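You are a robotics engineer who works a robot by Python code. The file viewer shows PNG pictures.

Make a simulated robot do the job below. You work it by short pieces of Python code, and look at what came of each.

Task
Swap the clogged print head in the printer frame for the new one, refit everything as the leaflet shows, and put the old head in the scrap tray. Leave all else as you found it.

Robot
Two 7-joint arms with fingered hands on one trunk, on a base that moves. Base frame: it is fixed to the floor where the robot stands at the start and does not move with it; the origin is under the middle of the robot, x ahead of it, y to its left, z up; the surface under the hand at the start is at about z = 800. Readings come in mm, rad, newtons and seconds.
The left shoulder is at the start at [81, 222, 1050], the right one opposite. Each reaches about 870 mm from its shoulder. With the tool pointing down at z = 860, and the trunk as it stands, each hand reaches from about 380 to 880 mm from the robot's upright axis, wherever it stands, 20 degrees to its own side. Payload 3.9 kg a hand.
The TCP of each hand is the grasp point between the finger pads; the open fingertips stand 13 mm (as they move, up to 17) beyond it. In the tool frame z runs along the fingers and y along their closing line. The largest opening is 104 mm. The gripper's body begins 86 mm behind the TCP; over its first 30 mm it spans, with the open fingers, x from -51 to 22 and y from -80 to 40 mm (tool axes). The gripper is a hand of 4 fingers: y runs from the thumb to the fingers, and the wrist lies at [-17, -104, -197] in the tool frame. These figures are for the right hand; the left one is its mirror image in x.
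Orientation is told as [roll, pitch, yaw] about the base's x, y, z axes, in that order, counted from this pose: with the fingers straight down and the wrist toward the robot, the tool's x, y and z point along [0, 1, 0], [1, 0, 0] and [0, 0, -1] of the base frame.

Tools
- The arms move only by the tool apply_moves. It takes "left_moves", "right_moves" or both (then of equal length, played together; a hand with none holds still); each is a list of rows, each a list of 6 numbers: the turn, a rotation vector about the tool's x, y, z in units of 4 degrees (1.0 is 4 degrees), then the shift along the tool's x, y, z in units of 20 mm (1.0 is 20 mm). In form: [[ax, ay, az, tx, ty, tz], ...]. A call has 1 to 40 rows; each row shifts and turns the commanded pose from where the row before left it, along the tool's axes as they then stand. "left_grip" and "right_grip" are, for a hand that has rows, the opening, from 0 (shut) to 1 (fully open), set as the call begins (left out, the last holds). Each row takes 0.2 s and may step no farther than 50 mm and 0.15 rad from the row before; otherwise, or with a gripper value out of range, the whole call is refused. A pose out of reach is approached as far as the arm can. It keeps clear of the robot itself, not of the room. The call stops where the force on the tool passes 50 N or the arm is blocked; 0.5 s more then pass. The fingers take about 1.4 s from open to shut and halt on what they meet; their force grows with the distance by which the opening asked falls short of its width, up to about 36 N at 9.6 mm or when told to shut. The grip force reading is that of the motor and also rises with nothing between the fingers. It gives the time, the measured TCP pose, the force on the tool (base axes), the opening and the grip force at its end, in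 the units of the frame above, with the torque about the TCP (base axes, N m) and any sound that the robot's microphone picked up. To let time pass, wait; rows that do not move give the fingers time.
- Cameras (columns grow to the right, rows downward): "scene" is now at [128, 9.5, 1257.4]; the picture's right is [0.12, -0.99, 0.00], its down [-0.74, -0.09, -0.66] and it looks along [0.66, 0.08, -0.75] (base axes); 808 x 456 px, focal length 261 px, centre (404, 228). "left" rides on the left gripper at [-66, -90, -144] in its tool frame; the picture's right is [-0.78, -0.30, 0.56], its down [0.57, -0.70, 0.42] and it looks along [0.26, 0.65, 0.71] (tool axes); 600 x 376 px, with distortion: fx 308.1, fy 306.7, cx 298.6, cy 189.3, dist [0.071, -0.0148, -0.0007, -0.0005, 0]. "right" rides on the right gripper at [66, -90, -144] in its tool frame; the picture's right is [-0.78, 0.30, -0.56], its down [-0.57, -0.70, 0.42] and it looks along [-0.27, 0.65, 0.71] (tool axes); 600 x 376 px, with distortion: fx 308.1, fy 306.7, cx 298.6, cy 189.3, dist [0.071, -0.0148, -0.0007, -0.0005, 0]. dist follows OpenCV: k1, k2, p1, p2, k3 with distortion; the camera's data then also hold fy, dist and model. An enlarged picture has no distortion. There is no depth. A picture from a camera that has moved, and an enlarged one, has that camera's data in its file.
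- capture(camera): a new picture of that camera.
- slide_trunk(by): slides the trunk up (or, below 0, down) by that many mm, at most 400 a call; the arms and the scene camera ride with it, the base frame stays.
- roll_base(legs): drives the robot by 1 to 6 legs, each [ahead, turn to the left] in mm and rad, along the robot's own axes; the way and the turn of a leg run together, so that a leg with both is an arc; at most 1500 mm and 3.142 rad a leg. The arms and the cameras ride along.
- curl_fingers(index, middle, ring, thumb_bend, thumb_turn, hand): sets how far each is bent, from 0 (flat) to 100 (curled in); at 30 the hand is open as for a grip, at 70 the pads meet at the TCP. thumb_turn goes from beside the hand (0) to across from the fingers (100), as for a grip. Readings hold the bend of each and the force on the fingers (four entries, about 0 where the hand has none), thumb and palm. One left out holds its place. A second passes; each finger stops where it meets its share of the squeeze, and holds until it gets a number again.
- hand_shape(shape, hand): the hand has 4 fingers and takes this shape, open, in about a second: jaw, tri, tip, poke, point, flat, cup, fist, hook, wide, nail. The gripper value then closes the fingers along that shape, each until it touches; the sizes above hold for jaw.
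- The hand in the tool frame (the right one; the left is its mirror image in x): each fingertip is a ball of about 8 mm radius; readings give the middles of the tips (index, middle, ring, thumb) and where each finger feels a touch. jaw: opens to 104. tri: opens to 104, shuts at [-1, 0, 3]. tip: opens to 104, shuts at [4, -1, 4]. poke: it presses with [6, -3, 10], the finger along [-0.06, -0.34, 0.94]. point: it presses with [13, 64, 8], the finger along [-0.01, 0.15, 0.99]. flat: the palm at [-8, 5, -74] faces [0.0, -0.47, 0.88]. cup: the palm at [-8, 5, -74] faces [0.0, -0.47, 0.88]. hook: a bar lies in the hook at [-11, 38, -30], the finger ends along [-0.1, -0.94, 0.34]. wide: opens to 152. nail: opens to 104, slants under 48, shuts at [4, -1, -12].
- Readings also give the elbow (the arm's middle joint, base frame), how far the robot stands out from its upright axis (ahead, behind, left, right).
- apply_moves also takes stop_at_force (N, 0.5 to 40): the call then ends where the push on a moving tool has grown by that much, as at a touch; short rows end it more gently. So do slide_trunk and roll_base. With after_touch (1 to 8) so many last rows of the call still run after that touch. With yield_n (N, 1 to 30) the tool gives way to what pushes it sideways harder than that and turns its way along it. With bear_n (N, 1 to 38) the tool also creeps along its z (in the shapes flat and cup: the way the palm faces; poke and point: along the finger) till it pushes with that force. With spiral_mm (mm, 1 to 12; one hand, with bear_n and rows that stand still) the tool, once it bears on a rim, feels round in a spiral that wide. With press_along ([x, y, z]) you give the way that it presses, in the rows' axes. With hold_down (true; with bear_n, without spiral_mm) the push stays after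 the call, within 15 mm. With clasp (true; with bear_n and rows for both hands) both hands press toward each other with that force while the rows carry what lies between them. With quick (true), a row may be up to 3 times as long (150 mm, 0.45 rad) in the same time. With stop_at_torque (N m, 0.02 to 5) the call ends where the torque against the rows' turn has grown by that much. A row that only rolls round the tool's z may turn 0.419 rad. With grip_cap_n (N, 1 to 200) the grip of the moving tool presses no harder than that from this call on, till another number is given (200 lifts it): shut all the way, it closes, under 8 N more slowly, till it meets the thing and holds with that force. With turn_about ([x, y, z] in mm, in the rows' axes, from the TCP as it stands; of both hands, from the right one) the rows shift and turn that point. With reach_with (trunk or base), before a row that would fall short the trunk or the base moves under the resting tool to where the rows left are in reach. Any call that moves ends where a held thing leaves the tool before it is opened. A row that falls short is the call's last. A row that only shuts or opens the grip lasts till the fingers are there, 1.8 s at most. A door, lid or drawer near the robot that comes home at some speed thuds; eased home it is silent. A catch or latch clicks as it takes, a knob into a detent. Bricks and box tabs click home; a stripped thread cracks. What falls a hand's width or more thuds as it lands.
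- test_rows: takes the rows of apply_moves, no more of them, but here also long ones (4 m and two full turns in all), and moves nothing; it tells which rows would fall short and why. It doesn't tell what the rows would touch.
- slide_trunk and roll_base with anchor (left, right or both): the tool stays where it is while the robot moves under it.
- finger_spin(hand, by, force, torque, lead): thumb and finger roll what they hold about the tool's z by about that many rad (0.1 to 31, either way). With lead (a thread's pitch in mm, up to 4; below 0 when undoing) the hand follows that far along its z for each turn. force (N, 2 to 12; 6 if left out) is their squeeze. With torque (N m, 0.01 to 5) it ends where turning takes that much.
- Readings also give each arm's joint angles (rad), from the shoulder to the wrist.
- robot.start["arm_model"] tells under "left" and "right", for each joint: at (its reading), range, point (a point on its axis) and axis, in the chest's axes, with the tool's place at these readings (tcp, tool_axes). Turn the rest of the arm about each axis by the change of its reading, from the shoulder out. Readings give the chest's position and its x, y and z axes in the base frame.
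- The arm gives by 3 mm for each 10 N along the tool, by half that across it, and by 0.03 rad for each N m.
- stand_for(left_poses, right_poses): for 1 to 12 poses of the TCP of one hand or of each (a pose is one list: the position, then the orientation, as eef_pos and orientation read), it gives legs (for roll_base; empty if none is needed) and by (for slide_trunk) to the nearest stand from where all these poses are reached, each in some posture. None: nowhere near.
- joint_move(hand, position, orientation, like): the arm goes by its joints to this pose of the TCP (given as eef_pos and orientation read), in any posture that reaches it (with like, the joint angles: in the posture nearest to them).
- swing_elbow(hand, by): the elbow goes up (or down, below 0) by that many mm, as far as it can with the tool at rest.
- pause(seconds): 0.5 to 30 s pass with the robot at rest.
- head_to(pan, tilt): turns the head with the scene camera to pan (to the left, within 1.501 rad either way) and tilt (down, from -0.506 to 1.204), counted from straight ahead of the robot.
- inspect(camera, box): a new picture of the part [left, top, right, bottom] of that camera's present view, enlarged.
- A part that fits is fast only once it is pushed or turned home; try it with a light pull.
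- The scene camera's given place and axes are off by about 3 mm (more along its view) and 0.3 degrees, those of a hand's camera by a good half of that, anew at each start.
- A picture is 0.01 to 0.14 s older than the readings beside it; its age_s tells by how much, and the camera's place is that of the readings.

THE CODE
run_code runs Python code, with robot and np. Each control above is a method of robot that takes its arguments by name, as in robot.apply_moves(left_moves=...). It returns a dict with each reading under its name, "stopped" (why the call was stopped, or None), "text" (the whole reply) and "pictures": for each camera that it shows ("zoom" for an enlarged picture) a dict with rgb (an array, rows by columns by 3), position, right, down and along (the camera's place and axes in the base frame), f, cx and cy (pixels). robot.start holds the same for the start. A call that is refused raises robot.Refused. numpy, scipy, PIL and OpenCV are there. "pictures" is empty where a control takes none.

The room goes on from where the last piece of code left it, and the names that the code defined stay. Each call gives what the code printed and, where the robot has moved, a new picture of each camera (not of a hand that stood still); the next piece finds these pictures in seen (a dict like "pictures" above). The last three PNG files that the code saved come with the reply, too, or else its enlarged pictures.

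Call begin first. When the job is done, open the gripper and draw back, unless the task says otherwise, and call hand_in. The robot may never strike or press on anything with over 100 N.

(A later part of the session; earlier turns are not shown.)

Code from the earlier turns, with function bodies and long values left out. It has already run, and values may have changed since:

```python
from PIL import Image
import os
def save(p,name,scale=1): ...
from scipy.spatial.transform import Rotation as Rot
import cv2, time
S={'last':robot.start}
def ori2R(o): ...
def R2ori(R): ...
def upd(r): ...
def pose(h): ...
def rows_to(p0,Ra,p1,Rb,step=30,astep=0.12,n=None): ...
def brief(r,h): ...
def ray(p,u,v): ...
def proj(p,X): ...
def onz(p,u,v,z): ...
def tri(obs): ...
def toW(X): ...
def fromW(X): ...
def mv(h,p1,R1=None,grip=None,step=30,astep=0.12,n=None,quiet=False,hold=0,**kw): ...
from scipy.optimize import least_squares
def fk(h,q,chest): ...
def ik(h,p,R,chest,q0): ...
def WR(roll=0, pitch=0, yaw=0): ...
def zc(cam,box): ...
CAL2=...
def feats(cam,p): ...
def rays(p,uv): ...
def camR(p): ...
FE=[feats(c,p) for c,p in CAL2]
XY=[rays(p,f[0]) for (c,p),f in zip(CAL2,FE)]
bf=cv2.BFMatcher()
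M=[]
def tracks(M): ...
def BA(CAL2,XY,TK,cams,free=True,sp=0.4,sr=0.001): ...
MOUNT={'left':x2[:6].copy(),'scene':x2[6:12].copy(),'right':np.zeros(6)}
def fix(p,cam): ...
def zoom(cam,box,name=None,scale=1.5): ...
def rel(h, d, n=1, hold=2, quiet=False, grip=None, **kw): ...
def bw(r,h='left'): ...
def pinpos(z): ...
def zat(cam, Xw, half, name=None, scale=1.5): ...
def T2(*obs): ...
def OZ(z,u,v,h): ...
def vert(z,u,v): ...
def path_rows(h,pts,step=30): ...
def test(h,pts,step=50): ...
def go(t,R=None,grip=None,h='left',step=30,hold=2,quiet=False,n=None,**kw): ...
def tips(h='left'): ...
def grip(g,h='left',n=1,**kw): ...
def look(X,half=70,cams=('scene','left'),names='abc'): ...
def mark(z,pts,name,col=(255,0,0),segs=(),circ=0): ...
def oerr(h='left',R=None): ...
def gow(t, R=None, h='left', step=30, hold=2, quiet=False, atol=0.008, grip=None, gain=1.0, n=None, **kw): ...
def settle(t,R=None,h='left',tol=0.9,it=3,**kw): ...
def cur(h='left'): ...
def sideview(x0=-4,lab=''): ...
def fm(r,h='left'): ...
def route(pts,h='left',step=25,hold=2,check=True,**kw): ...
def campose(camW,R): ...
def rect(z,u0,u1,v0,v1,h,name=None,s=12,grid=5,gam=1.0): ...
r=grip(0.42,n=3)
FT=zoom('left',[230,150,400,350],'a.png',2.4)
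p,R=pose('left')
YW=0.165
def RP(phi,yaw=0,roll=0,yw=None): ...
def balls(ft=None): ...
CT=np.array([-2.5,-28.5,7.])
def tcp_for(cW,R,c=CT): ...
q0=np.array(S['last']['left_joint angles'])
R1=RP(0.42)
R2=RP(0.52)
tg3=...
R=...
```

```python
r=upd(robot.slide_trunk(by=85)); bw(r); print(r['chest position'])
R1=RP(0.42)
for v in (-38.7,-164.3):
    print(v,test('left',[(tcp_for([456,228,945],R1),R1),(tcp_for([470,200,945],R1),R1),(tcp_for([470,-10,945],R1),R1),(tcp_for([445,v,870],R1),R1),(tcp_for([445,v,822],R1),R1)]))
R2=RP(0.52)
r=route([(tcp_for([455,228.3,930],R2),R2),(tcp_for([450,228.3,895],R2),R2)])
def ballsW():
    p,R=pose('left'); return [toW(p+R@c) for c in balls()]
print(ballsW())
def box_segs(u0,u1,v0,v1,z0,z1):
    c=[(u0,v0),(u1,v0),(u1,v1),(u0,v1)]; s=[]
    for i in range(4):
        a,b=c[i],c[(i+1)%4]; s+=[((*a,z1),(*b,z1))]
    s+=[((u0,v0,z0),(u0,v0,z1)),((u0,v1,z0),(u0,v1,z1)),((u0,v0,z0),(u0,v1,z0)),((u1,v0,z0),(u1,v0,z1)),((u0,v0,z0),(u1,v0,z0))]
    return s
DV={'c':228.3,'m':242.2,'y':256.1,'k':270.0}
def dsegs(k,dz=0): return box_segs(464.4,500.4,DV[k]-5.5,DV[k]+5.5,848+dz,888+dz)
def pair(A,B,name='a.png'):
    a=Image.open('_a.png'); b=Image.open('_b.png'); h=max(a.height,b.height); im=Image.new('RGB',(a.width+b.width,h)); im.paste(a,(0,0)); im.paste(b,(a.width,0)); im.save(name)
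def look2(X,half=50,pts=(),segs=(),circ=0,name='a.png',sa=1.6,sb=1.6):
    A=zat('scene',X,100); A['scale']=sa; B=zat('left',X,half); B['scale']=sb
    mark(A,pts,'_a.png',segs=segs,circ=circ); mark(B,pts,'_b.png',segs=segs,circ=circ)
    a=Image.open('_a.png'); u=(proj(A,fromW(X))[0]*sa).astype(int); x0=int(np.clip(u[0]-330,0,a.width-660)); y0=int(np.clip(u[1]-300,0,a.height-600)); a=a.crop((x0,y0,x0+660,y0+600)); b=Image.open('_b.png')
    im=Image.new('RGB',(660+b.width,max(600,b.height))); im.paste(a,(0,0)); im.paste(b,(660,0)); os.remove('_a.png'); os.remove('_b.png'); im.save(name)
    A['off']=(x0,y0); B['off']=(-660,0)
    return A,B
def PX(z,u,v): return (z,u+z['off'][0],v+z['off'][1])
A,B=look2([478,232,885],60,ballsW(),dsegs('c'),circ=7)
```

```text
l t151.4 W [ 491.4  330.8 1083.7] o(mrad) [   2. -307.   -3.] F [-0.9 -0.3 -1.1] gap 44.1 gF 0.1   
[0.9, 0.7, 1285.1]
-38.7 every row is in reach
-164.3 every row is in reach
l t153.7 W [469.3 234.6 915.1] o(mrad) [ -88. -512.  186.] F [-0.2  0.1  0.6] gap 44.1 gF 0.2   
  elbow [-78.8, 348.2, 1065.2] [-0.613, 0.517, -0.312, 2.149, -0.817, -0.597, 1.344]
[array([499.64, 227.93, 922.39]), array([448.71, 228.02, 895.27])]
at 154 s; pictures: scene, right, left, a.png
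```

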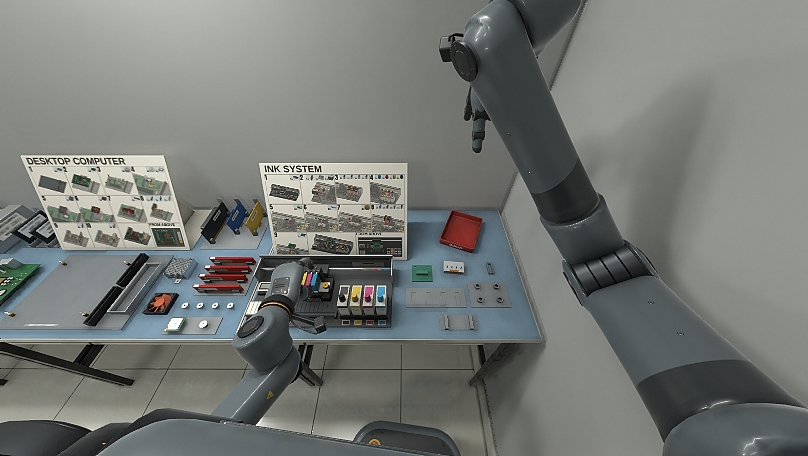

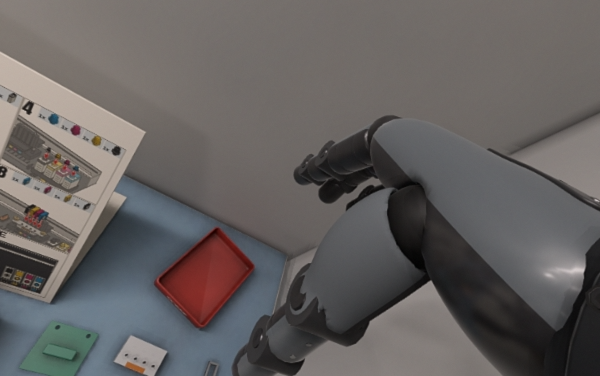

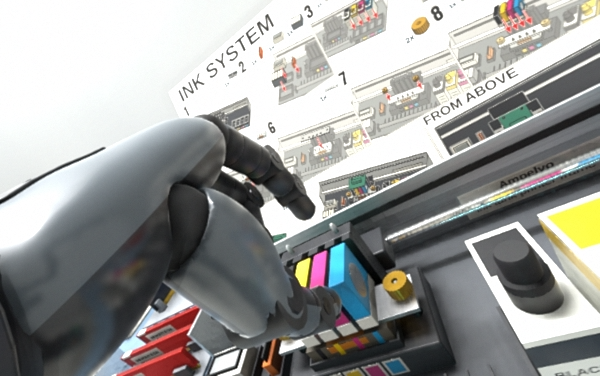

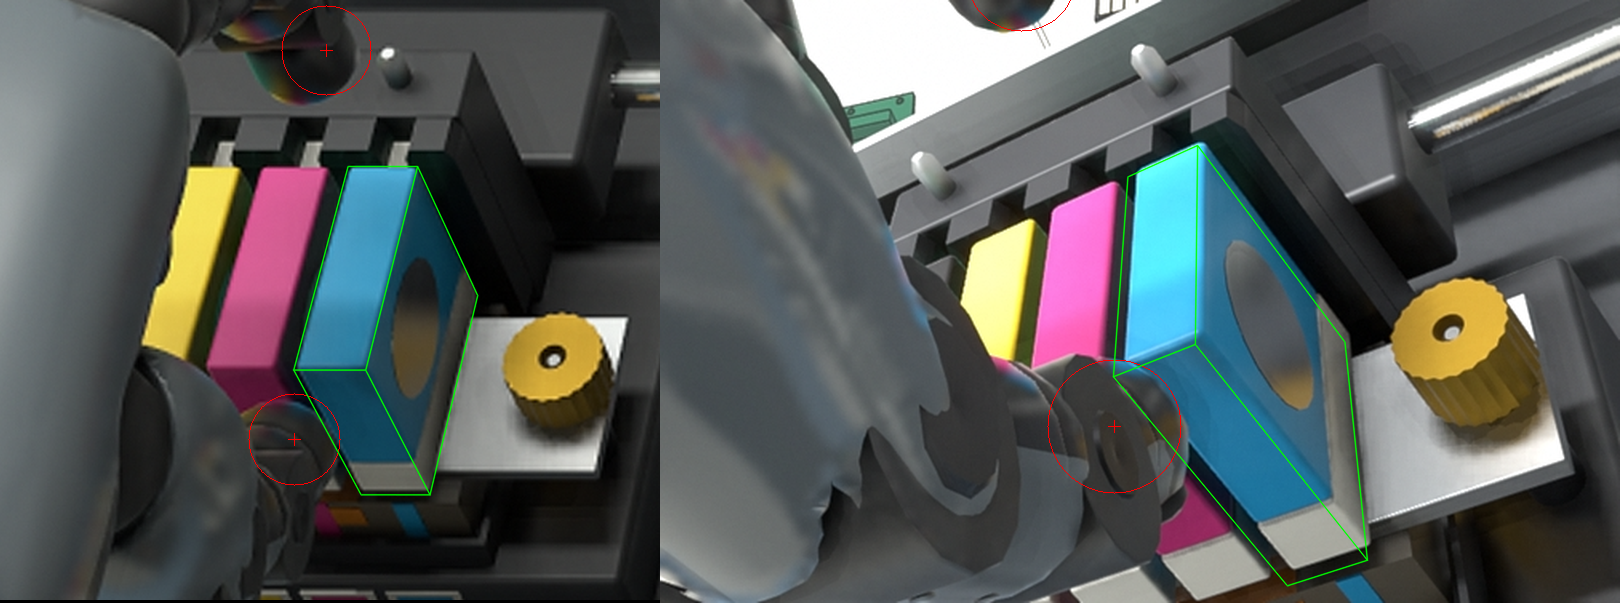

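```python
r=robot.capture(camera='left'); print([k for k in r.keys()][:8])
r=upd(robot.pause(seconds=0.5)); c=robot.capture(camera='left')['pictures']['left']; p,R=pose('left')
Rc=R.T@camR(c); tc=R.T@(c['position']-p); print(tc,Rc.round(4).tolist())
handmask=np.full((376,600),255,np.uint8)
cv2.fillPoly(handmask,[np.array([[0,190],[100,135],[215,108],[290,150],[345,200],[385,300],[385,376],[0,376]])],0)
for nm in (c,):
    CAL2.append(('left',nm)); FE.append(feats('left',nm)); XY.append(rays(nm,FE[-1][0])); j=len(CAL2)-1
    for i in range(j):
        n=0
        for a,b in bf.knnMatch(FE[i][1],FE[j][1],k=2):
            if a.distance<0.75*b.distance:
                X,e=tri([(CAL2[i][1],*FE[i][0][a.queryIdx]),(CAL2[j][1],*FE[j][0][a.trainIdx])])
                if max(e)<5 and 790<X[2]<1100 and 350<X[0]<800: M.append((i,a.queryIdx,j,a.trainIdx)); n+=1
        print(n,end=' ')
TK=tracks(M)
import inspect as _i
def BA2(CAL2,XY,TK,cams,sp=0.7,sr=0.001):
    ti=np.array([n for n,t in enumerate(TK) for _ in t]); ci=np.array([i for t in TK for i,_ in t]); xy=np.array([XY[i][a] for t in TK for i,a in t])
    Rs=[camR(p) for _,p in CAL2]; Ps=[np.array(p['position'],float) for _,p in CAL2]
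    keys=[tuple(np.round(P,1)) for P in Ps]; uk=list(dict.fromkeys(keys)); gi=[uk.index(k) for k in keys]
    nc=len(cams); N=len(uk); w=np.ones(len(ti))
    def res(x,full=False):
        RR=[];PP=[]
        for n,(c,p) in enumerate(CAL2):
            m=x[6*cams.index(c):][:6]; e=x[6*nc+6*gi[n]:][:6]
            RR.append(Rot.from_rotvec(e[3:]*1e-3).as_matrix()@Rs[n]@Rot.from_rotvec(m[3:]*1e-3).as_matrix()); PP.append(Ps[n]+Rs[n]@m[:3]+e[:3])
        RR=np.array(RR);PP=np.array(PP); d=np.einsum('nij,nj->ni',RR[ci],np.c_[xy,np.ones(len(xy))]); d/=np.linalg.norm(d,axis=1)[:,None]
        Mx=(np.eye(3)-d[:,:,None]*d[:,None,:])*(w**2+1e-6)[:,None,None]; A=np.zeros((len(TK),3,3)); b=np.zeros((len(TK),3))
        np.add.at(A,ti,Mx); np.add.at(b,ti,np.einsum('nij,nj->ni',Mx,PP[ci])); X=np.linalg.solve(A,b[:,:,None])[:,:,0]
        Xc=np.einsum('nji,nj->ni',RR[ci],X[ti]-PP[ci]); e=(Xc[:,:2]/Xc[:,2:]-xy)*Xc[:,2:]
        if full: return e,X,RR,PP
        pri=[x[6*k:6*k+6]/np.array([1.2,1.2,1.8,2,2,2])/(1.7 if c=='scene' else 1) for k,c in enumerate(cams)]
        pri.append(x[6*nc:]/np.tile([sp]*3+[sr*1e3]*3,N))
        return np.r_[(e*w[:,None]).ravel()/0.3,np.concatenate(pri)]
    x=np.zeros(6*nc+6*N)
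    for th in (3,1.2,0.6,0.5):
        n=np.linalg.norm(res(x,True)[0],axis=1); w=1/np.sqrt(1+(n/th)**4); s=least_squares(res,x,max_nfev=6); x=s.x
    e,X,RR,PP=res(x,True); n=np.linalg.norm(e,axis=1); cov=np.linalg.inv(s.jac.T@s.jac)
    print('median',np.median(n),'mount',x[:6*nc].round(2),'sd',np.sqrt(np.diag(cov))[:6].round(2),'pose rms',x[6*nc:].reshape(-1,6).std(0))
    good=np.array([n[ti==k].max()<0.6 for k in range(len(TK))])
    return x,X,good,RR,PP
x3,X3,good,RR3,PP3=BA2(CAL2,XY,TK,['left','scene'])
Xw=toW(X3[good]); print(good.sum(),(Xw[:,0]>600).sum())
```

```text
['stopped', 'text', 'taken', 'pictures']
[ -65.86  -88.81 -143.34] [[-0.7749, 0.5731, 0.2668], [-0.2964, -0.7021, 0.6474], [0.5583, 0.4226, 0.7139]]
456 243 201 209 339 501 411 134 7 16 median 0.15267233442000772 mount [ 1.28 -0.89  5.73 -0.71  0.21 -0.03 -1.59 -0.31 11.09  1.95 -0.76 -0.36] sd [0.7  0.64 0.89 1.01 1.03 1.04] pose rms [0.61 1.27 0.74 0.69 0.49 0.62]
1211 1184
at 154 s; pictures: scene
```

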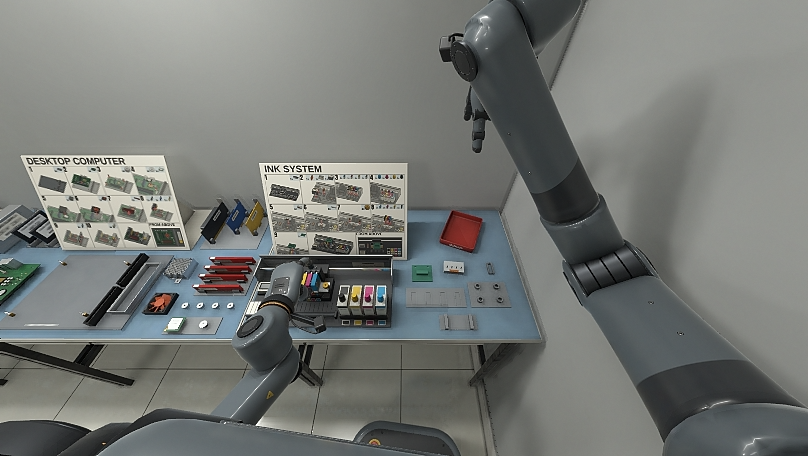

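```python
def BA3(CAL2,XY,TK,cams,sp=0.6,sr=0.001):
    ti=np.array([n for n,t in enumerate(TK) for _ in t]); ci=np.array([i for t in TK for i,_ in t]); xy=np.array([XY[i][a] for t in TK for i,a in t])
    Rs=[camR(p) for _,p in CAL2]; Ps=[np.array(p['position'],float) for _,p in CAL2]
    keys=[tuple(np.round(P,1)) for P in Ps]; uk=list(dict.fromkeys(keys)); gi=[uk.index(k) for k in keys]
    nc=len(cams); N=len(uk); w=np.ones(len(ti)); fs=np.array([min(p['f'],800) for _,p in CAL2])[ci]; dep=np.where(fs>400,700.,300.)
    def res(x,full=False):
        RR=[];PP=[]
        for n,(c,p) in enumerate(CAL2):
            m=x[6*cams.index(c):][:6]; e=x[6*nc+6*gi[n]:][:6]
            RR.append(Rot.from_rotvec(e[3:]*1e-3).as_matrix()@Rs[n]@Rot.from_rotvec(m[3:]*1e-3).as_matrix()); PP.append(Ps[n]+Rs[n]@m[:3]+e[:3])
        RR=np.array(RR);PP=np.array(PP); d=np.einsum('nij,nj->ni',RR[ci],np.c_[xy,np.ones(len(xy))]); d/=np.linalg.norm(d,axis=1)[:,None]
        Mx=(np.eye(3)-d[:,:,None]*d[:,None,:])*((w*fs/dep)**2+1e-6)[:,None,None]; A=np.zeros((len(TK),3,3)); b=np.zeros((len(TK),3))
        np.add.at(A,ti,Mx); np.add.at(b,ti,np.einsum('nij,nj->ni',Mx,PP[ci])); X=np.linalg.solve(A,b[:,:,None])[:,:,0]
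        Xc=np.einsum('nji,nj->ni',RR[ci],X[ti]-PP[ci]); e=(Xc[:,:2]/Xc[:,2:]-xy)*fs[:,None]
        if full: return e,X,RR,PP,Xc[:,2]
        pri=[x[6*k:6*k+6]/np.array([1.2,1.2,1.8,2,2,2])/(1.7 if c=='scene' else 1) for k,c in enumerate(cams)]
        pri.append(x[6*nc:]/np.tile([sp]*3+[sr*1e3]*3,N))
        return np.r_[(e*w[:,None]).ravel()/0.35,np.concatenate(pri)]
    x=np.zeros(6*nc+6*N)
    for th in (4,1.5,0.8,0.6):
        o=res(x,True); n=np.linalg.norm(o[0],axis=1); dep=np.clip(o[4],100,1500); w=1/np.sqrt(1+(n/th)**4); s=least_squares(res,x,max_nfev=6); x=s.x
    e,X,RR,PP,_=res(x,True); n=np.linalg.norm(e,axis=1); cov=np.linalg.inv(s.jac.T@s.jac)
    print('median px',np.median(n),'mount',x[:6*nc].round(2),'sd',np.sqrt(np.diag(cov))[:6].round(2),'pose rms',x[6*nc:].reshape(-1,6).std(0))
    good=np.array([n[ti==k].max()<0.7 for k in range(len(TK))])
    return x,X,good,RR,PP
x3,X3,good,RR3,PP3=BA3(CAL2,XY,TK,['left','scene'])
print(x3[12:].reshape(-1,6))
```

```text
median px 0.15941991422771876 mount [ 0.95 -0.53  1.77 -0.53  0.55  0.13  3.48  1.1  -1.74  1.5   0.69 -0.44] sd [0.65 0.58 0.84 1.01 1.02 1.03] pose rms [0.51 0.53 0.37 0.57 0.45 0.61]
[[-0.07 -0.62  0.27  0.63 -0.13 -1.27]
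 [ 0.92  0.01 -0.43 -0.01 -0.55  0.29]
 [ 0.28  0.36 -0.03  0.27 -0.03 -0.32]
 [ 0.5   0.04 -0.61 -0.8   0.81  0.52]
 [-0.67  0.72  0.77 -1.14 -0.81  0.23]
 [ 0.31 -0.95 -0.16 -0.33  0.28 -0.81]
 [-0.27  0.8  -0.04  0.46 -0.25  0.54]
 [-0.11 -0.41  0.13  0.17 -0.02 -0.49]
 [ 0.03  0.1  -0.14 -0.22 -0.12  0.48]
 [-0.92 -0.05  0.24  0.69  0.46  0.5 ]]
at 154 s; pictures: none, as the robot has not moved
```

```python
MOUNT['left']=x3[:6].copy(); MOUNT['scene']=x3[6:12].copy()
s0=robot.start; c0=s0['pictures']['left']; Rr=ori2R(s0['left_orientation']); print(Rr.T@(c0['position']-s0['left_eef_pos']),(Rr.T@camR(c0)).round(4).tolist())
MAPX=[];MAPD=[]
for t,X,g in zip(TK,X3,good):
    if g and toW(X)[0]>600:
        for i,a in t:
            MAPX.append(X); MAPD.append(FE[i][1][a])
MAPX=np.array(MAPX); MAPD=np.array(MAPD,dtype='float32'); print(len(MAPX))
from scipy.spatial import cKDTree
def localize(pf,cam,mask=None):
    uv,d=feats(cam,pf); pr=proj(pf,MAPX); H,W_=pf['rgb'].shape[:2]
    front=(MAPX-pf['position'])@pf['along']>50
    ok=np.where(front&(pr[:,0]>0)&(pr[:,0]<W_)&(pr[:,1]>0)&(pr[:,1]<H))[0]
    if len(ok)<30: return None
    tr=cKDTree(uv); best={}
    for k,c in zip(ok,tr.query_ball_point(pr[ok],5*max(1,pf['f']/500))):
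        if not c: continue
        dd=np.linalg.norm(d[c]-MAPD[k],axis=1); j=int(dd.argmin())
        if dd[j]<230 and (c[j] not in best or dd[j]<best[c[j]][0]): best[c[j]]=(dd[j],k)
    if len(best)<25: return None
    ii=np.array(list(best)); X=MAPX[[best[i][1] for i in ii]]; xy=rays(pf,uv[ii]); R=camR(pf); P=np.array(pf['position']); f=min(pf['f'],800)
    def e(x):
        Xc=(X-P-x[:3])@(Rot.from_rotvec(x[3:]*1e-3).as_matrix()@R); return (Xc[:,:2]/Xc[:,2:]-xy)*f
    x=np.zeros(6)
    for th in (4,1.5,0.7,0.5):
        n=np.linalg.norm(e(x),axis=1); w=1/np.sqrt(1+(n/th)**4)
        x=least_squares(lambda x:np.r_[(e(x)*w[:,None]).ravel()/0.4,x/[1,1,1,1,1,1]],x).x
    n=np.linalg.norm(e(x),axis=1)
    return x,int((n<0.7).sum())
def corr(pf,x):
    q=dict(pf); R2=Rot.from_rotvec(x[3:]*1e-3).as_matrix()@camR(pf); q['position']=pf['position']+x[:3]; q['right'],q['down'],q['along']=R2.T; return q
for i in range(3):
    c=fix(robot.capture(camera='left')['pictures']['left'],'left'); t0=time.time(); print(c['raw']['position'],localize(c,'left'),time.time()-t0)
```

```text
[ -67.13  -89.43 -144.33] [[-0.7758, 0.5722, 0.2661], [-0.2955, -0.7019, 0.648], [0.5576, 0.4241, 0.7136]]
4959
[ 310.6  193.5 1001.5] (array([-0.98, -0.03,  0.04,  0.77, -0.09,  0.4 ]), 527) 9.456112384796143
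[ 310.6  193.5 1001.5] (array([-0.97,  0.02,  0.14,  0.61,  0.15,  0.31]), 584) 1.0577099323272705
[ 310.6  193.5 1001.5] (array([-0.96, -0.01,  0.12,  0.67,  0.11,  0.37]), 576) 5.130839109420776
at 154 s; pictures: none, as the robot has not moved
```

```python
RC=camR({'right':[-0.7753,-0.2960,0.5579],'down':[0.5726,-0.7020,0.4233],'along':[0.2664,0.6477,0.7138]})
TC=np.array([-66,-90,-144.]); mL=MOUNT['left']; RCt=RC@Rot.from_rotvec(mL[3:]*1e-3).as_matrix(); TCt=TC+RC@mL[:3]
LOC={}; HIST=[]
def snap(cam='left'):
    c=fix(robot.capture(camera=cam)['pictures'][cam],cam); key=tuple(c['raw']['position'])
    if cam=='left': o=localize(c,cam)
    else:
        uv=proj(c,fromW(np.array([[606,-18,800],[606,380,800],[754,-18,1062],[754,380,1062.]]))); lo,hi=uv.min(0),uv.max(0)
        z=fix(robot.inspect(camera=cam,box=[int(lo[0]),int(lo[1]),int(hi[0]),int(hi[1])])['pictures']['zoom'],cam); o=localize(z,cam)
    x,n=(np.zeros(6),0) if o is None else o
    LOC[cam]=dict(key=key,x=x,n=n,pic=corr(c,x)); return LOC[cam]['pic']
def zat(cam,Xw,half,name=None,scale=1.5,fresh=True):
    c=snap(cam) if fresh else LOC[cam]['pic']; X=fromW(Xw); uv=proj(c,X)[0]
    dist=(X-c['position'])@c['along']; hw=half*c['f']/dist; H,W_=c['rgb'].shape[:2]; hw=min(hw,W_/2); hh=hw*H/W_
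    l=min(max(uv[0]-hw,0),W_-2*hw); t=min(max(uv[1]-hh,0),H-2*hh)
    z=zoom(cam,[max(l,0),max(t,0),min(l+2*hw,W_),min(t+2*hh,H)],name,scale)
    for k in ('position','right','down','along'): z[k]=c[k]
    z['scale']=scale; z['off']=(0,0); return z
def toolof(c):
    R=camR(c)@RCt.T; return np.array(c['position'])-R@TCt,R
def vpose(fresh=True):
    c=snap('left') if fresh else LOC['left']['pic']; return toolof(c)
def balls(ft=None):
    ft=np.array(S['last']['left_fingertips'] if ft is None else ft)
    return ft[0]+[-0.5,-0.8,4.3], ft[3]+[-1.0,1.0,4.2]
def ballsW(fresh=False):
    p,R=vpose(fresh); return [toW(p+R@c) for c in balls()]
def look2(X,half=50,pts=(),segs=(),circ=0,name='a.png',sa=1.9,sb=1.6,tipm=False,cams=('scene','left')):
    A=zat('scene',X,100); A['scale']=sa; B=zat('left',X,half); B['scale']=sb
    if tipm: pts=list(pts)+ballsW(); circ=7
    mark(A,pts,'_a.png',segs=segs,circ=circ); mark(B,pts,'_b.png',segs=segs,circ=circ)
    a=Image.open('_a.png'); u=(proj(A,fromW(X))[0]*sa).astype(int); x0=int(np.clip(u[0]-330,0,a.width-660)); y0=int(np.clip(u[1]-300,0,a.height-600)); a=a.crop((x0,y0,x0+660,y0+600)); b=Image.open('_b.png')
    im=Image.new('RGB',(660+b.width,max(600,b.height))); im.paste(a,(0,0)); im.paste(b,(660,0)); os.remove('_a.png'); os.remove('_b.png'); im.save(name)
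    A['off']=(x0,y0); B['off']=(-660,0); p,R=vpose(False)
    print('  loc n',LOC['scene']['n'],LOC['left']['n'],'vTCP',toW(p).round(1),'balls',[b.round(1) for b in ballsW()])
    return A,B
def T2(*obs):
    X,e=tri([(z,(u+z.get('off',(0,0))[0]+0.5)/z['scale']-0.5,(v+z.get('off',(0,0))[1]+0.5)/z['scale']-0.5) for z,u,v in obs]); return toW(X),e
def OZ(z,u,v,h):
    o=z.get('off',(0,0)); return toW(onz(z,(u+o[0]+0.5)/z['scale']-0.5,(v+o[1]+0.5)/z['scale']-0.5,h))
A,B=look2([482,228,888],75,segs=dsegs('c'),tipm=True)
```

```text
loc n 273 565 vTCP [469.6 235.5 915.6] balls [array([499.7, 229.9, 922.7]), array([448.8, 230.1, 895.6])]
at 154 s; pictures: a.png
```

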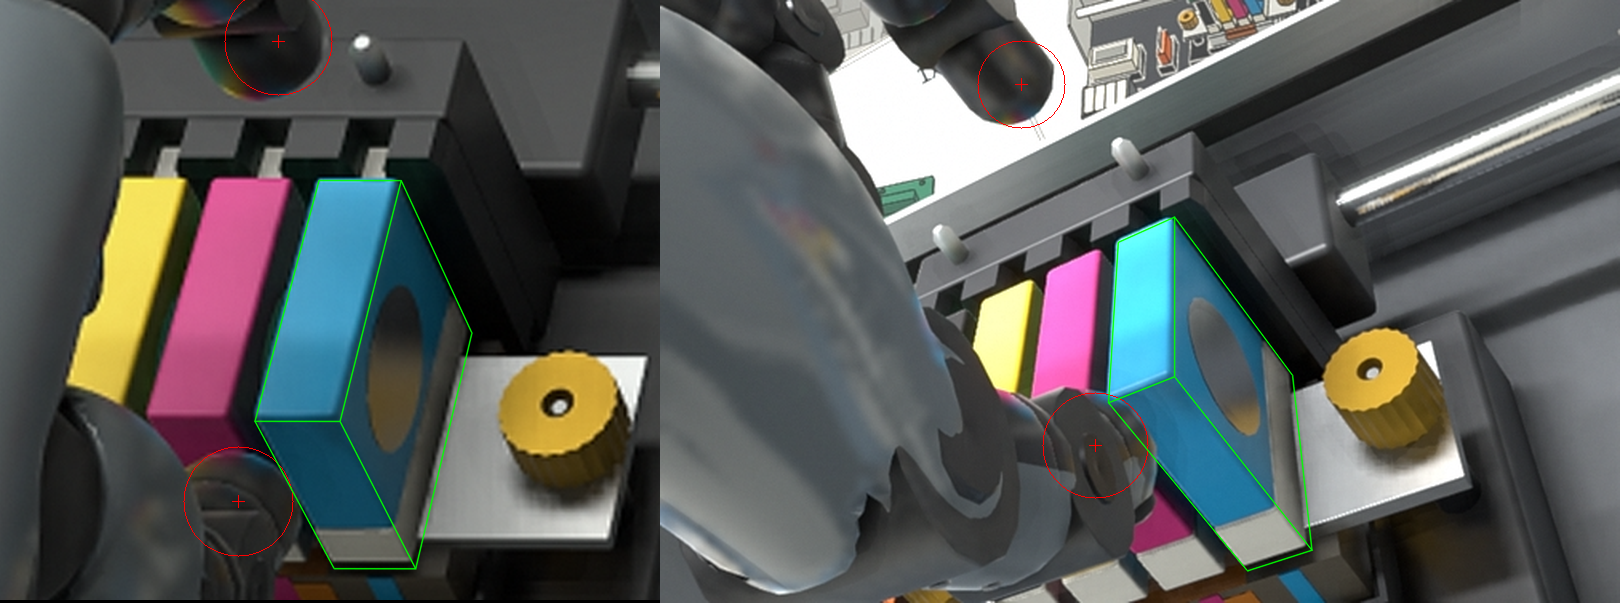

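```python
for k,(a,b) in {'pinR':((362,43),(1119,143)),'studR':((560,407),(1372,373)),'cFR':((341,415),(1173,370)),'cFL':((257,415),(1111,395)),'cBR':((398,180),(1174,217)),'cFRb':((416,563),(1310,542)),'cFLb':((335,563),(1249,566)),'plFR':((609,538),(1464,476)),'plBR':((646,356),(1432,342)),'wallBR':((465,40),(1192,132)),'index':((265,45),(1009,83))}.items():
    print(k,*T2((A,*a),(B,*b)))
def balls(ft=None):
    ft=np.array(S['last']['left_fingertips'] if ft is None else ft)
    return ft[0]+[1.5,-0.8,4.3], ft[3]+[-0.8,1.0,4.2]
print(ballsW(),balls())
```

```text
pinR [517.16 229.73 895.54] [0.13, 0.13]
studR [482.85 204.64 858.67] [0.09, 0.09]
cFR [464.86 222.55 888.71] [0.01, 0.01]
cFL [465.12 233.33 888.37] [0.22, 0.22]
cBR [500.51 223.06 887.89] [0.16, 0.16]
cFRb [464.28 222.18 849.76] [0.05, 0.05]
cFLb [465.52 233.87 847.43] [0.15, 0.15]
plFR [469.59 197.96 846.79] [0.05, 0.05]
plBR [497.37 197.94 846.82] [0.18, 0.18]
wallBR [522.58 219.01 887.95] [0.09, 0.09]
index [497.81 230.62 924.79] [0.03, 0.03]
[array([499.47, 231.89, 922.59]), array([448.78, 230.32, 895.61])] (array([-8.3, 28.5,  8.7]), array([ -0.6, -28.4,   7. ]))
at 154 s; pictures: none, as the robot has not moved
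```

```python
YW=0.135; CT=np.array([-0.7,-26.6,7.]); CI=np.array([-8.0,26.8,8.7])
def vgo(cW,R,c=np.zeros(3),tol=0.5,it=4,atol=0.009,quiet=False,step=15,**kw):
    # bring the tool point c to cW (map frame), checked by the hand camera
    for i in range(it+1):
        p,Rn=vpose(); err=fromW(cW)-(p+Rn@c); ang=np.linalg.norm(Rot.from_matrix(R@Rn.T).as_rotvec())
        if (np.linalg.norm(err)<tol and ang<atol*1.3) or i==it: break
        Rt=R if ang>atol else Rn; g=1.0 if np.linalg.norm(err)>3 else 0.8
        p1=p+Rn@c+g*err-Rt@c
        r=upd(robot.apply_moves(left_moves=rows_to(p,Rn,p1,Rt,step,0.08)+[[0]*6]*2,**kw))
        if r['stopped']: print('STOP',r['stopped']); break
    if not quiet: print('vgo it',i,'err',toW(err).round(2),'ang',toW(Rot.from_matrix(R@Rn.T).as_rotvec()*1e3).round(),'n',LOC['left']['n'],'F',toW(S['last']['left_force']).round(1))
grip(0.39,n=3)
R2=RP(0.62)
vgo([450,228.2,890],R2,CT,it=1)
vgo([453,228.2,866.5],R2,CT,stop_at_force=4)
A,B=look2([478,228,880],70,segs=dsegs('c'),tipm=True)
```

```text
l t155.3 W [469.3 234.9 915.4] o(mrad) [ -90. -512.  186.] F [-0.2  0.5  0.3] gap 39.1 gF 0.1   
vgo it 1 err [ 0.45 -0.66  0.52] ang [ 1. -2. -4.] n 475 F [-0.2 -0.6 -0.2]
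vgo it 4 err [ 0.45 -0.57 -0.41] ang [ 1. -2. -3.] n 469 F [-0.3  0.1 -0.7]
  loc n 275 442 vTCP [469.9 233.1 887.7] balls [array([496.4, 230. , 896.6]), array([452.1, 228.2, 865.9])]
at 160 s; pictures: scene, left, a.png
```

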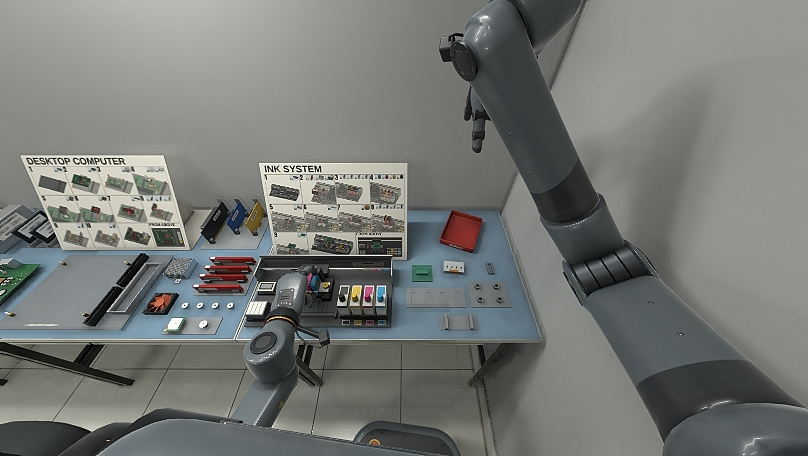

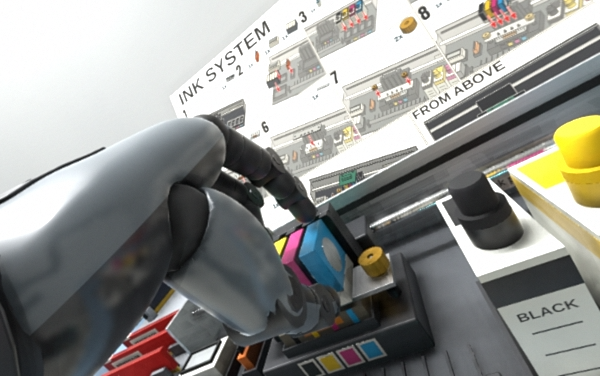

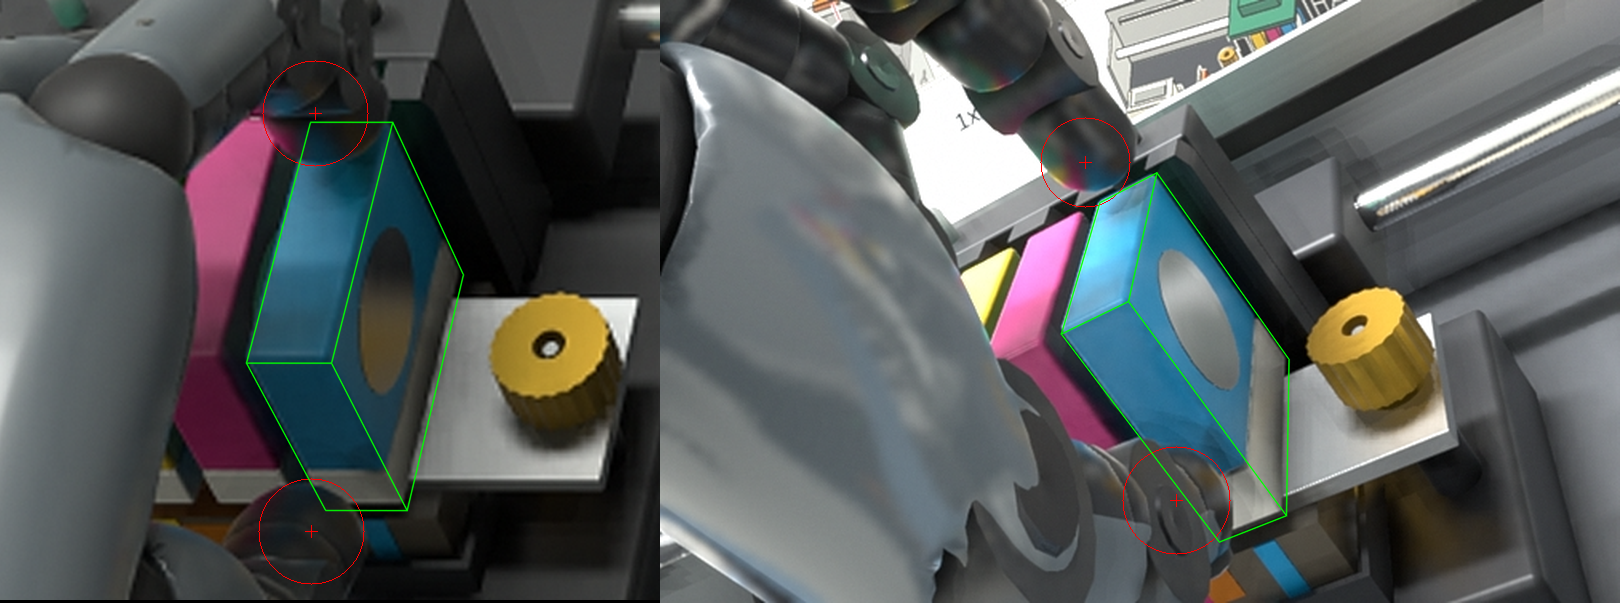

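```python
def st(r=None,vis=True):
    r=r or S['last']; s='   Fm %s fing %s'%(fm(r).round(1),r['left_finger forces'])
    if vis: s+=' balls %s'%[b.round(1) for b in ballsW(True)]
    print(s)
r=rel('left',[8,-0.7,0],n=8,hold=0,stop_at_force=2); r=upd(robot.pause(seconds=0.5)); st()
for i in range(3):
    r=rel('left',[1,0,0],hold=3,quiet=True); st()
print(r['left_touch'])
A,B=look2([478,228,880],70,segs=dsegs('c'),tipm=True)
```

```text
l t162.2 W [477.4 232.2 886.8] o(mrad) [ -98. -610.  171.] F [-0.3 -0.1  0.1] gap 39.7 gF 0.0   
   Fm [-0.6  0.1  0.1] fing [0.1, 0.0, 0.0, 0.0, 0.1, 0.0] balls [array([504.8, 229.4, 896.6]), array([460.4, 227.7, 865.9])]
   Fm [-0.9  0.3 -0. ] fing [0.1, 0.0, 0.1, 0.0, 0.6, 0.1] balls [array([505.5, 228.9, 896.3]), array([460.7, 227. , 864.8])]
   Fm [-1.6  0.7  0.4] fing [0.0, 0.1, 0.0, 0.0, 1.7, 0.0] balls [array([506. , 229.1, 896.2]), array([461.5, 227.7, 865.6])]
   Fm [-2.4  0.4  0.1] fing [0.1, 0.0, 0.0, 0.0, 2.5, 0.1] balls [array([506.4, 229.2, 896.4]), array([460.1, 227.2, 865.4])]
[None, None, None, [-0.5, -24.1, 6.8]]
  loc n 281 468 vTCP [479.9 232.3 887.6] balls [array([506.4, 229.2, 896.4]), array([460.1, 227.2, 865.4])]
at 166 s; pictures: scene, left, a.png
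```

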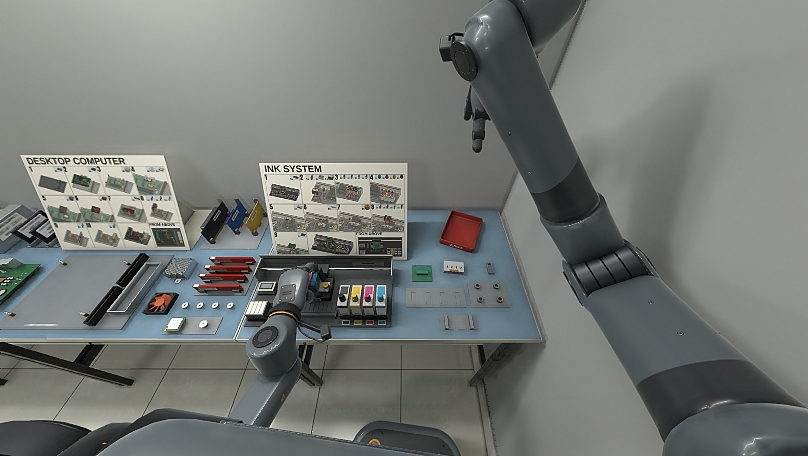

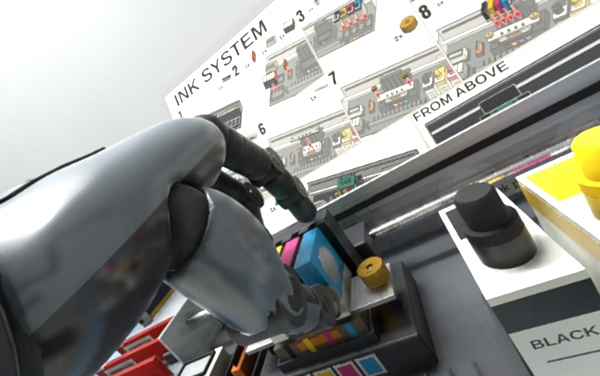

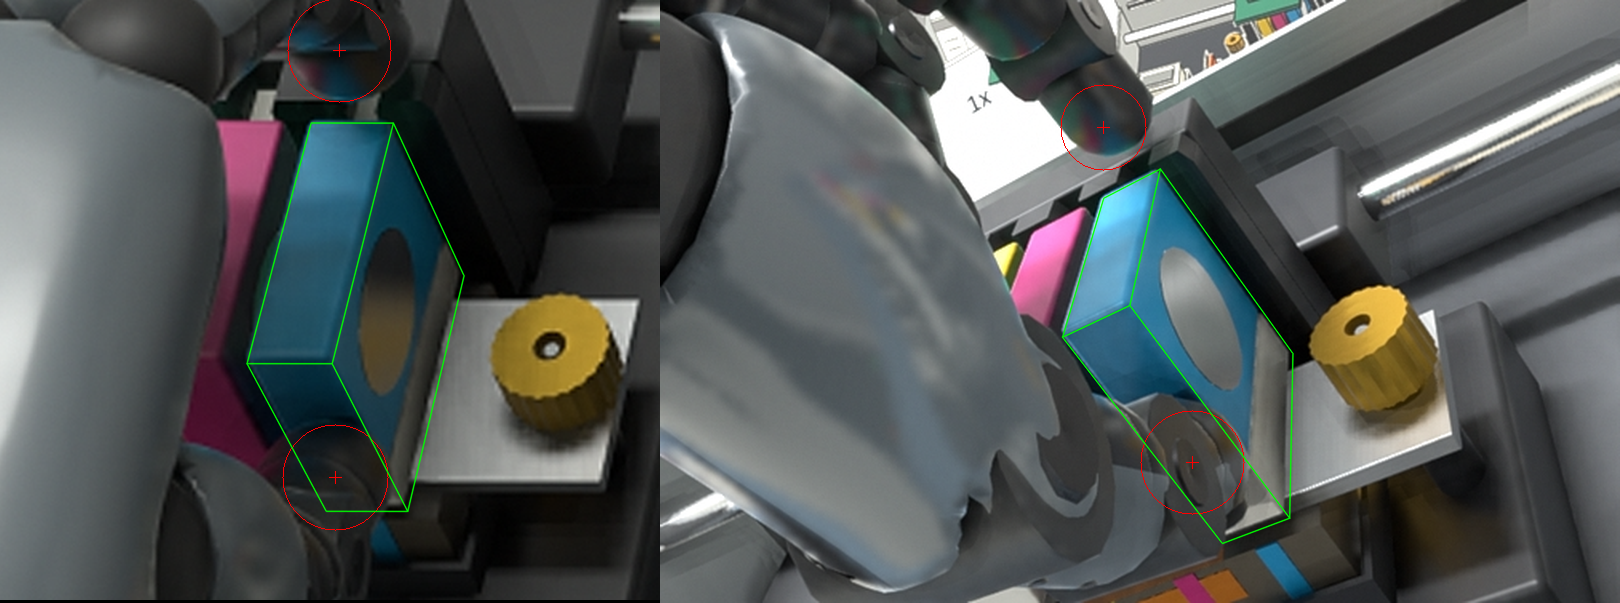

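```python
r=upd(robot.apply_moves(left_moves=[[0]*6],grip_cap_n=8)); print(r['left_bend'])
r=upd(robot.curl_fingers(thumb_bend=68,hand='left')); bw(r)
r=upd(robot.pause(seconds=1)); st(); print(r['left_bend'],r['left_fingertips'],r.get('left_touch'),r['left_gripper_force'])
A,B=look2([478,228,880],70,segs=dsegs('c'),tipm=True)
```

```text
[55.0, 93.0, 95.0, 54.0, 100.0]
l t167.0 W [480.  232.7 887.6] o(mrad) [ -95. -608.  171.] F [-4.2 -0.6  0.9] gap 41.8 gF 2.3   
   Fm [-4.4 -0.3  0.6] fing [0.1, 0.1, 0.0, 0.0, 4.6, 0.0] balls [array([505.7, 228.9, 896.5]), array([461.3, 227.5, 865. ])]
[55.0, 93.0, 95.0, 58.0, 100.0] [[-8.3, 26.8, 3.8], [11.3, -3.1, -45.9], [30.6, -6.9, -54.2], [0.1, -29.1, 4.0]] [None, None, None, [-1.5, -23.3, 8.1]] 2.6
  loc n 273 467 vTCP [479.2 232.1 887.7] balls [array([505.7, 228.9, 896.5]), array([461.3, 227.5, 865. ])]
at 168 s; pictures: scene, a.png
```

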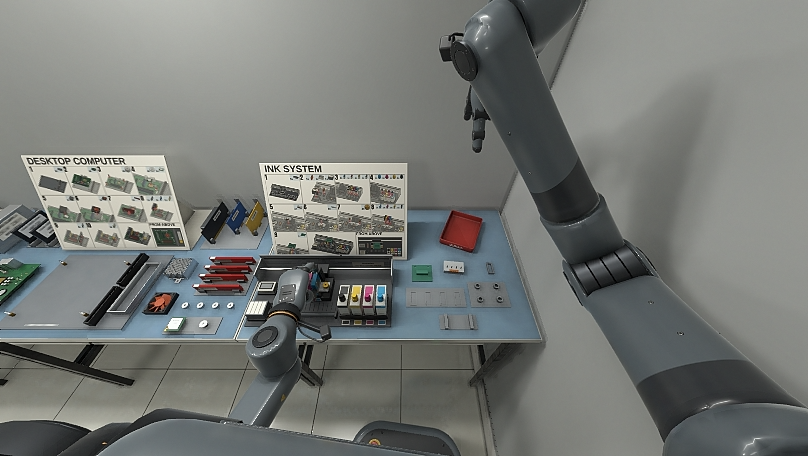

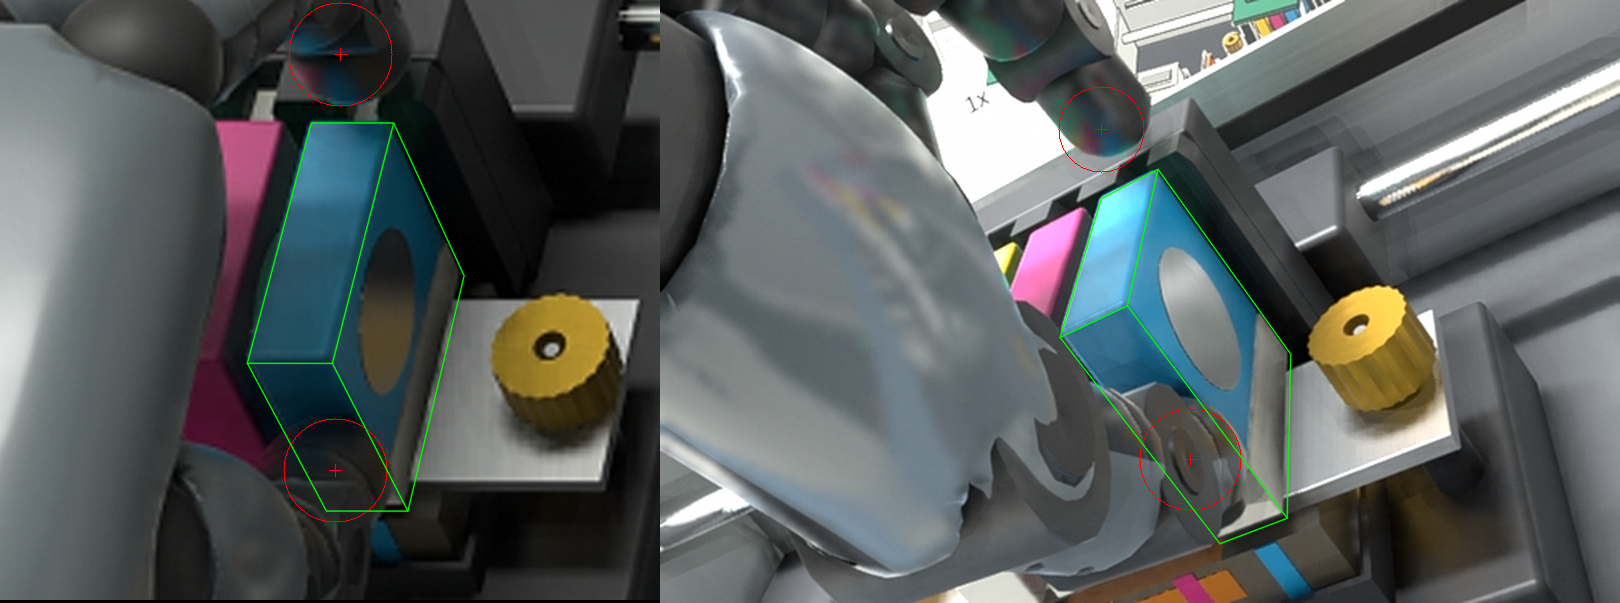

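```python
r=upd(robot.apply_moves(left_moves=[[0]*6]*3,grip_cap_n=18)); st(vis=False)
r=upd(robot.curl_fingers(thumb_bend=75,hand='left'))
r=upd(robot.pause(seconds=0.7)); st(); print(r['left_bend'],r['left_fingertips'],r.get('left_touch'),r['left_gripper_force'])
if 6<-fm(r)[0]<14:
    for i in range(3):
        r=rel('left',[0,0,2],hold=3,quiet=True); st(); print('      ',r.get('left_touch'),r['stopped'],[l for l in r['text'].split('\n') if 'sound' in l or 'hear' in l])
A,B=look2([478,228,880],70,segs=dsegs('c'),tipm=True)
```

```text
Fm [-4.4  0.2  0.9] fing [0.0, 0.0, 0.1, 0.1, 4.5, 0.0]
   Fm [-9.8 -0.8  0.6] fing [0.0, 0.1, 0.0, 0.0, 9.9, 0.0] balls [array([503.2, 228.9, 896.2]), array([461.2, 227.5, 866.2])]
[55.0, 93.0, 95.0, 64.0, 100.0] [[-8.3, 26.8, 3.8], [11.3, -3.1, -45.9], [30.6, -6.9, -54.2], [-0.2, -26.3, 4.3]] [None, None, None, [-1.5, -21.0, 9.1]] 5.2
   Fm [-9.1 -0.7 -0.8] fing [0.1, 0.0, 0.0, 0.0, 9.3, 0.0] balls [array([503.6, 229.1, 897.3]), array([461.3, 227.9, 866.3])]
       [None, None, None, [-1.2, -22.2, 8.7]] None []
   Fm [-8.  -1.  -2.7] fing [0.1, 0.0, 0.0, 0.0, 7.8, 0.0] balls [array([503.9, 229.4, 898.4]), array([461.6, 228.2, 867.4])]
       [None, None, None, [-1.2, -21.4, 9.0]] None []
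   Fm [-7.8 -0.  -4.2] fing [0.0, 0.0, 0.0, 0.0, 7.7, 0.0] balls [array([504.1, 228.9, 899.3]), array([461.5, 227.3, 867.8])]
       [None, None, None, [-0.3, -22.2, 9.4]] None []
  loc n 264 466 vTCP [477.6 232.1 890.6] balls [array([504.1, 229. , 899.3]), array([461.5, 227.3, 867.7])]
at 173 s; pictures: scene, a.png
```

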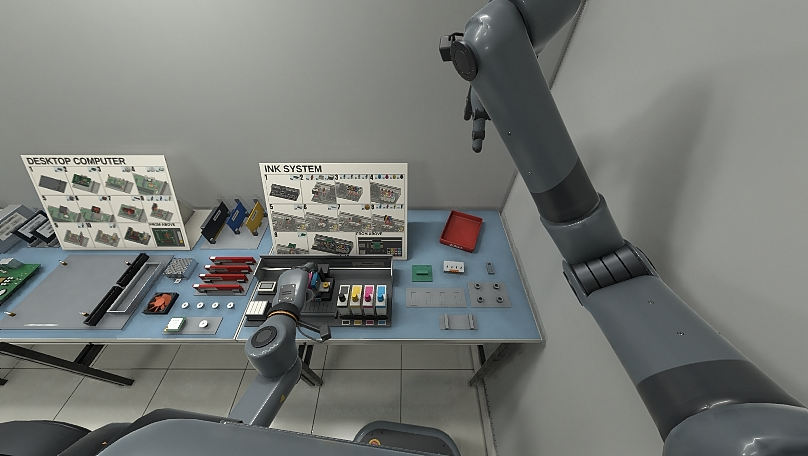

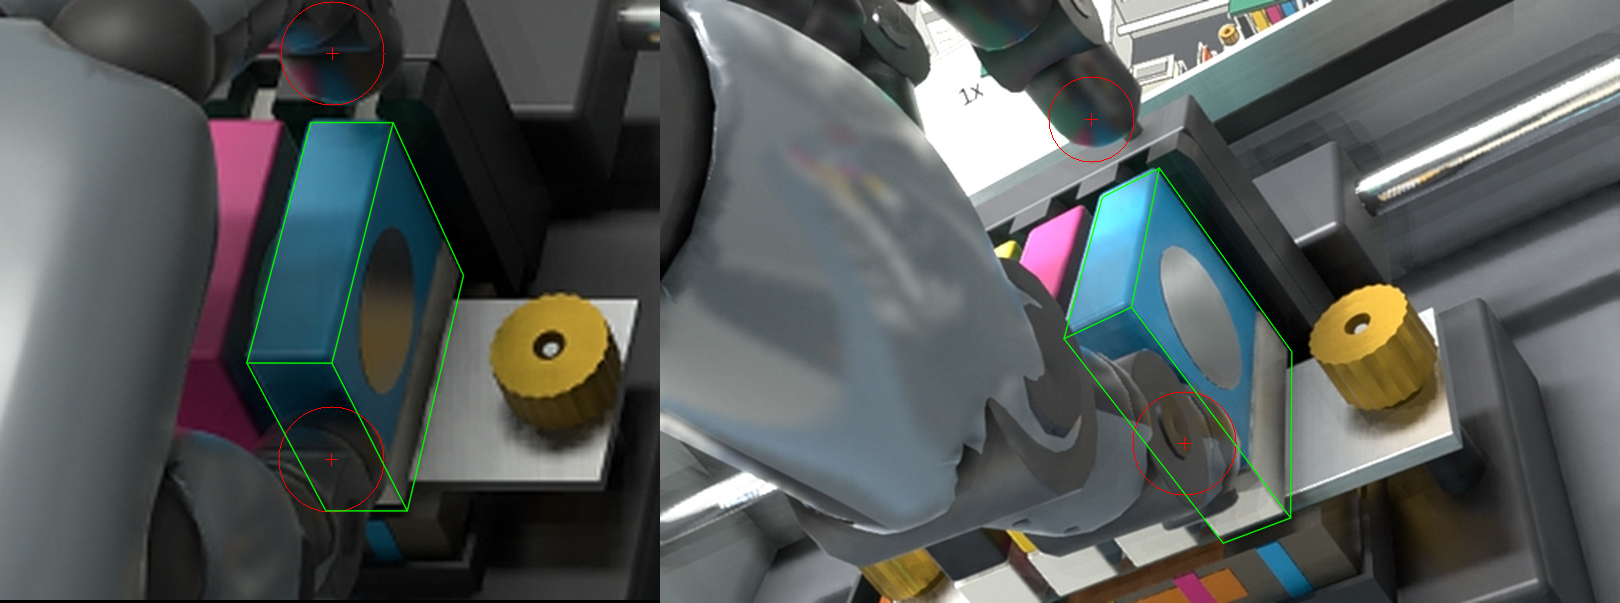

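```python
def snd(r): return [l for l in r['text'].split('\n') if any(w in l.lower() for w in ('sound','hear','click','thud'))]
last=-4.2
for i in range(4):
    r=rel('left',[0.8,0,1.5],hold=3,quiet=True); st(); print('      ',r.get('left_touch'),r['stopped'],snd(r))
    fz=fm(r)[2]
    if fz>last+0.5: break
    last=fz
A,B=look2([478,228,880],70,segs=dsegs('c'),tipm=True)
```

```text
Fm [-8.2 -0.3 -5.1] fing [0.0, 0.1, 0.0, 0.0, 8.2, 0.1] balls [array([505.3, 229.2, 900.4]), array([462.1, 228. , 867.9])]
       [None, None, None, [-0.6, -24.3, 9.3]] None []
   Fm [-9.3  0.1 -2.5] fing [0.0, 0.1, 0.0, 0.0, 9.2, 0.0] balls [array([505.6, 229.4, 903. ]), array([462.6, 228.8, 872.5])]
       [None, None, None, [-0.3, -24.8, 9.7]] None ['heard: pop']
  loc n 281 469 vTCP [479.1 232.5 894.3] balls [array([505.6, 229.4, 903. ]), array([462.5, 228.8, 872.5])]
at 175 s; pictures: scene, left, a.png
```

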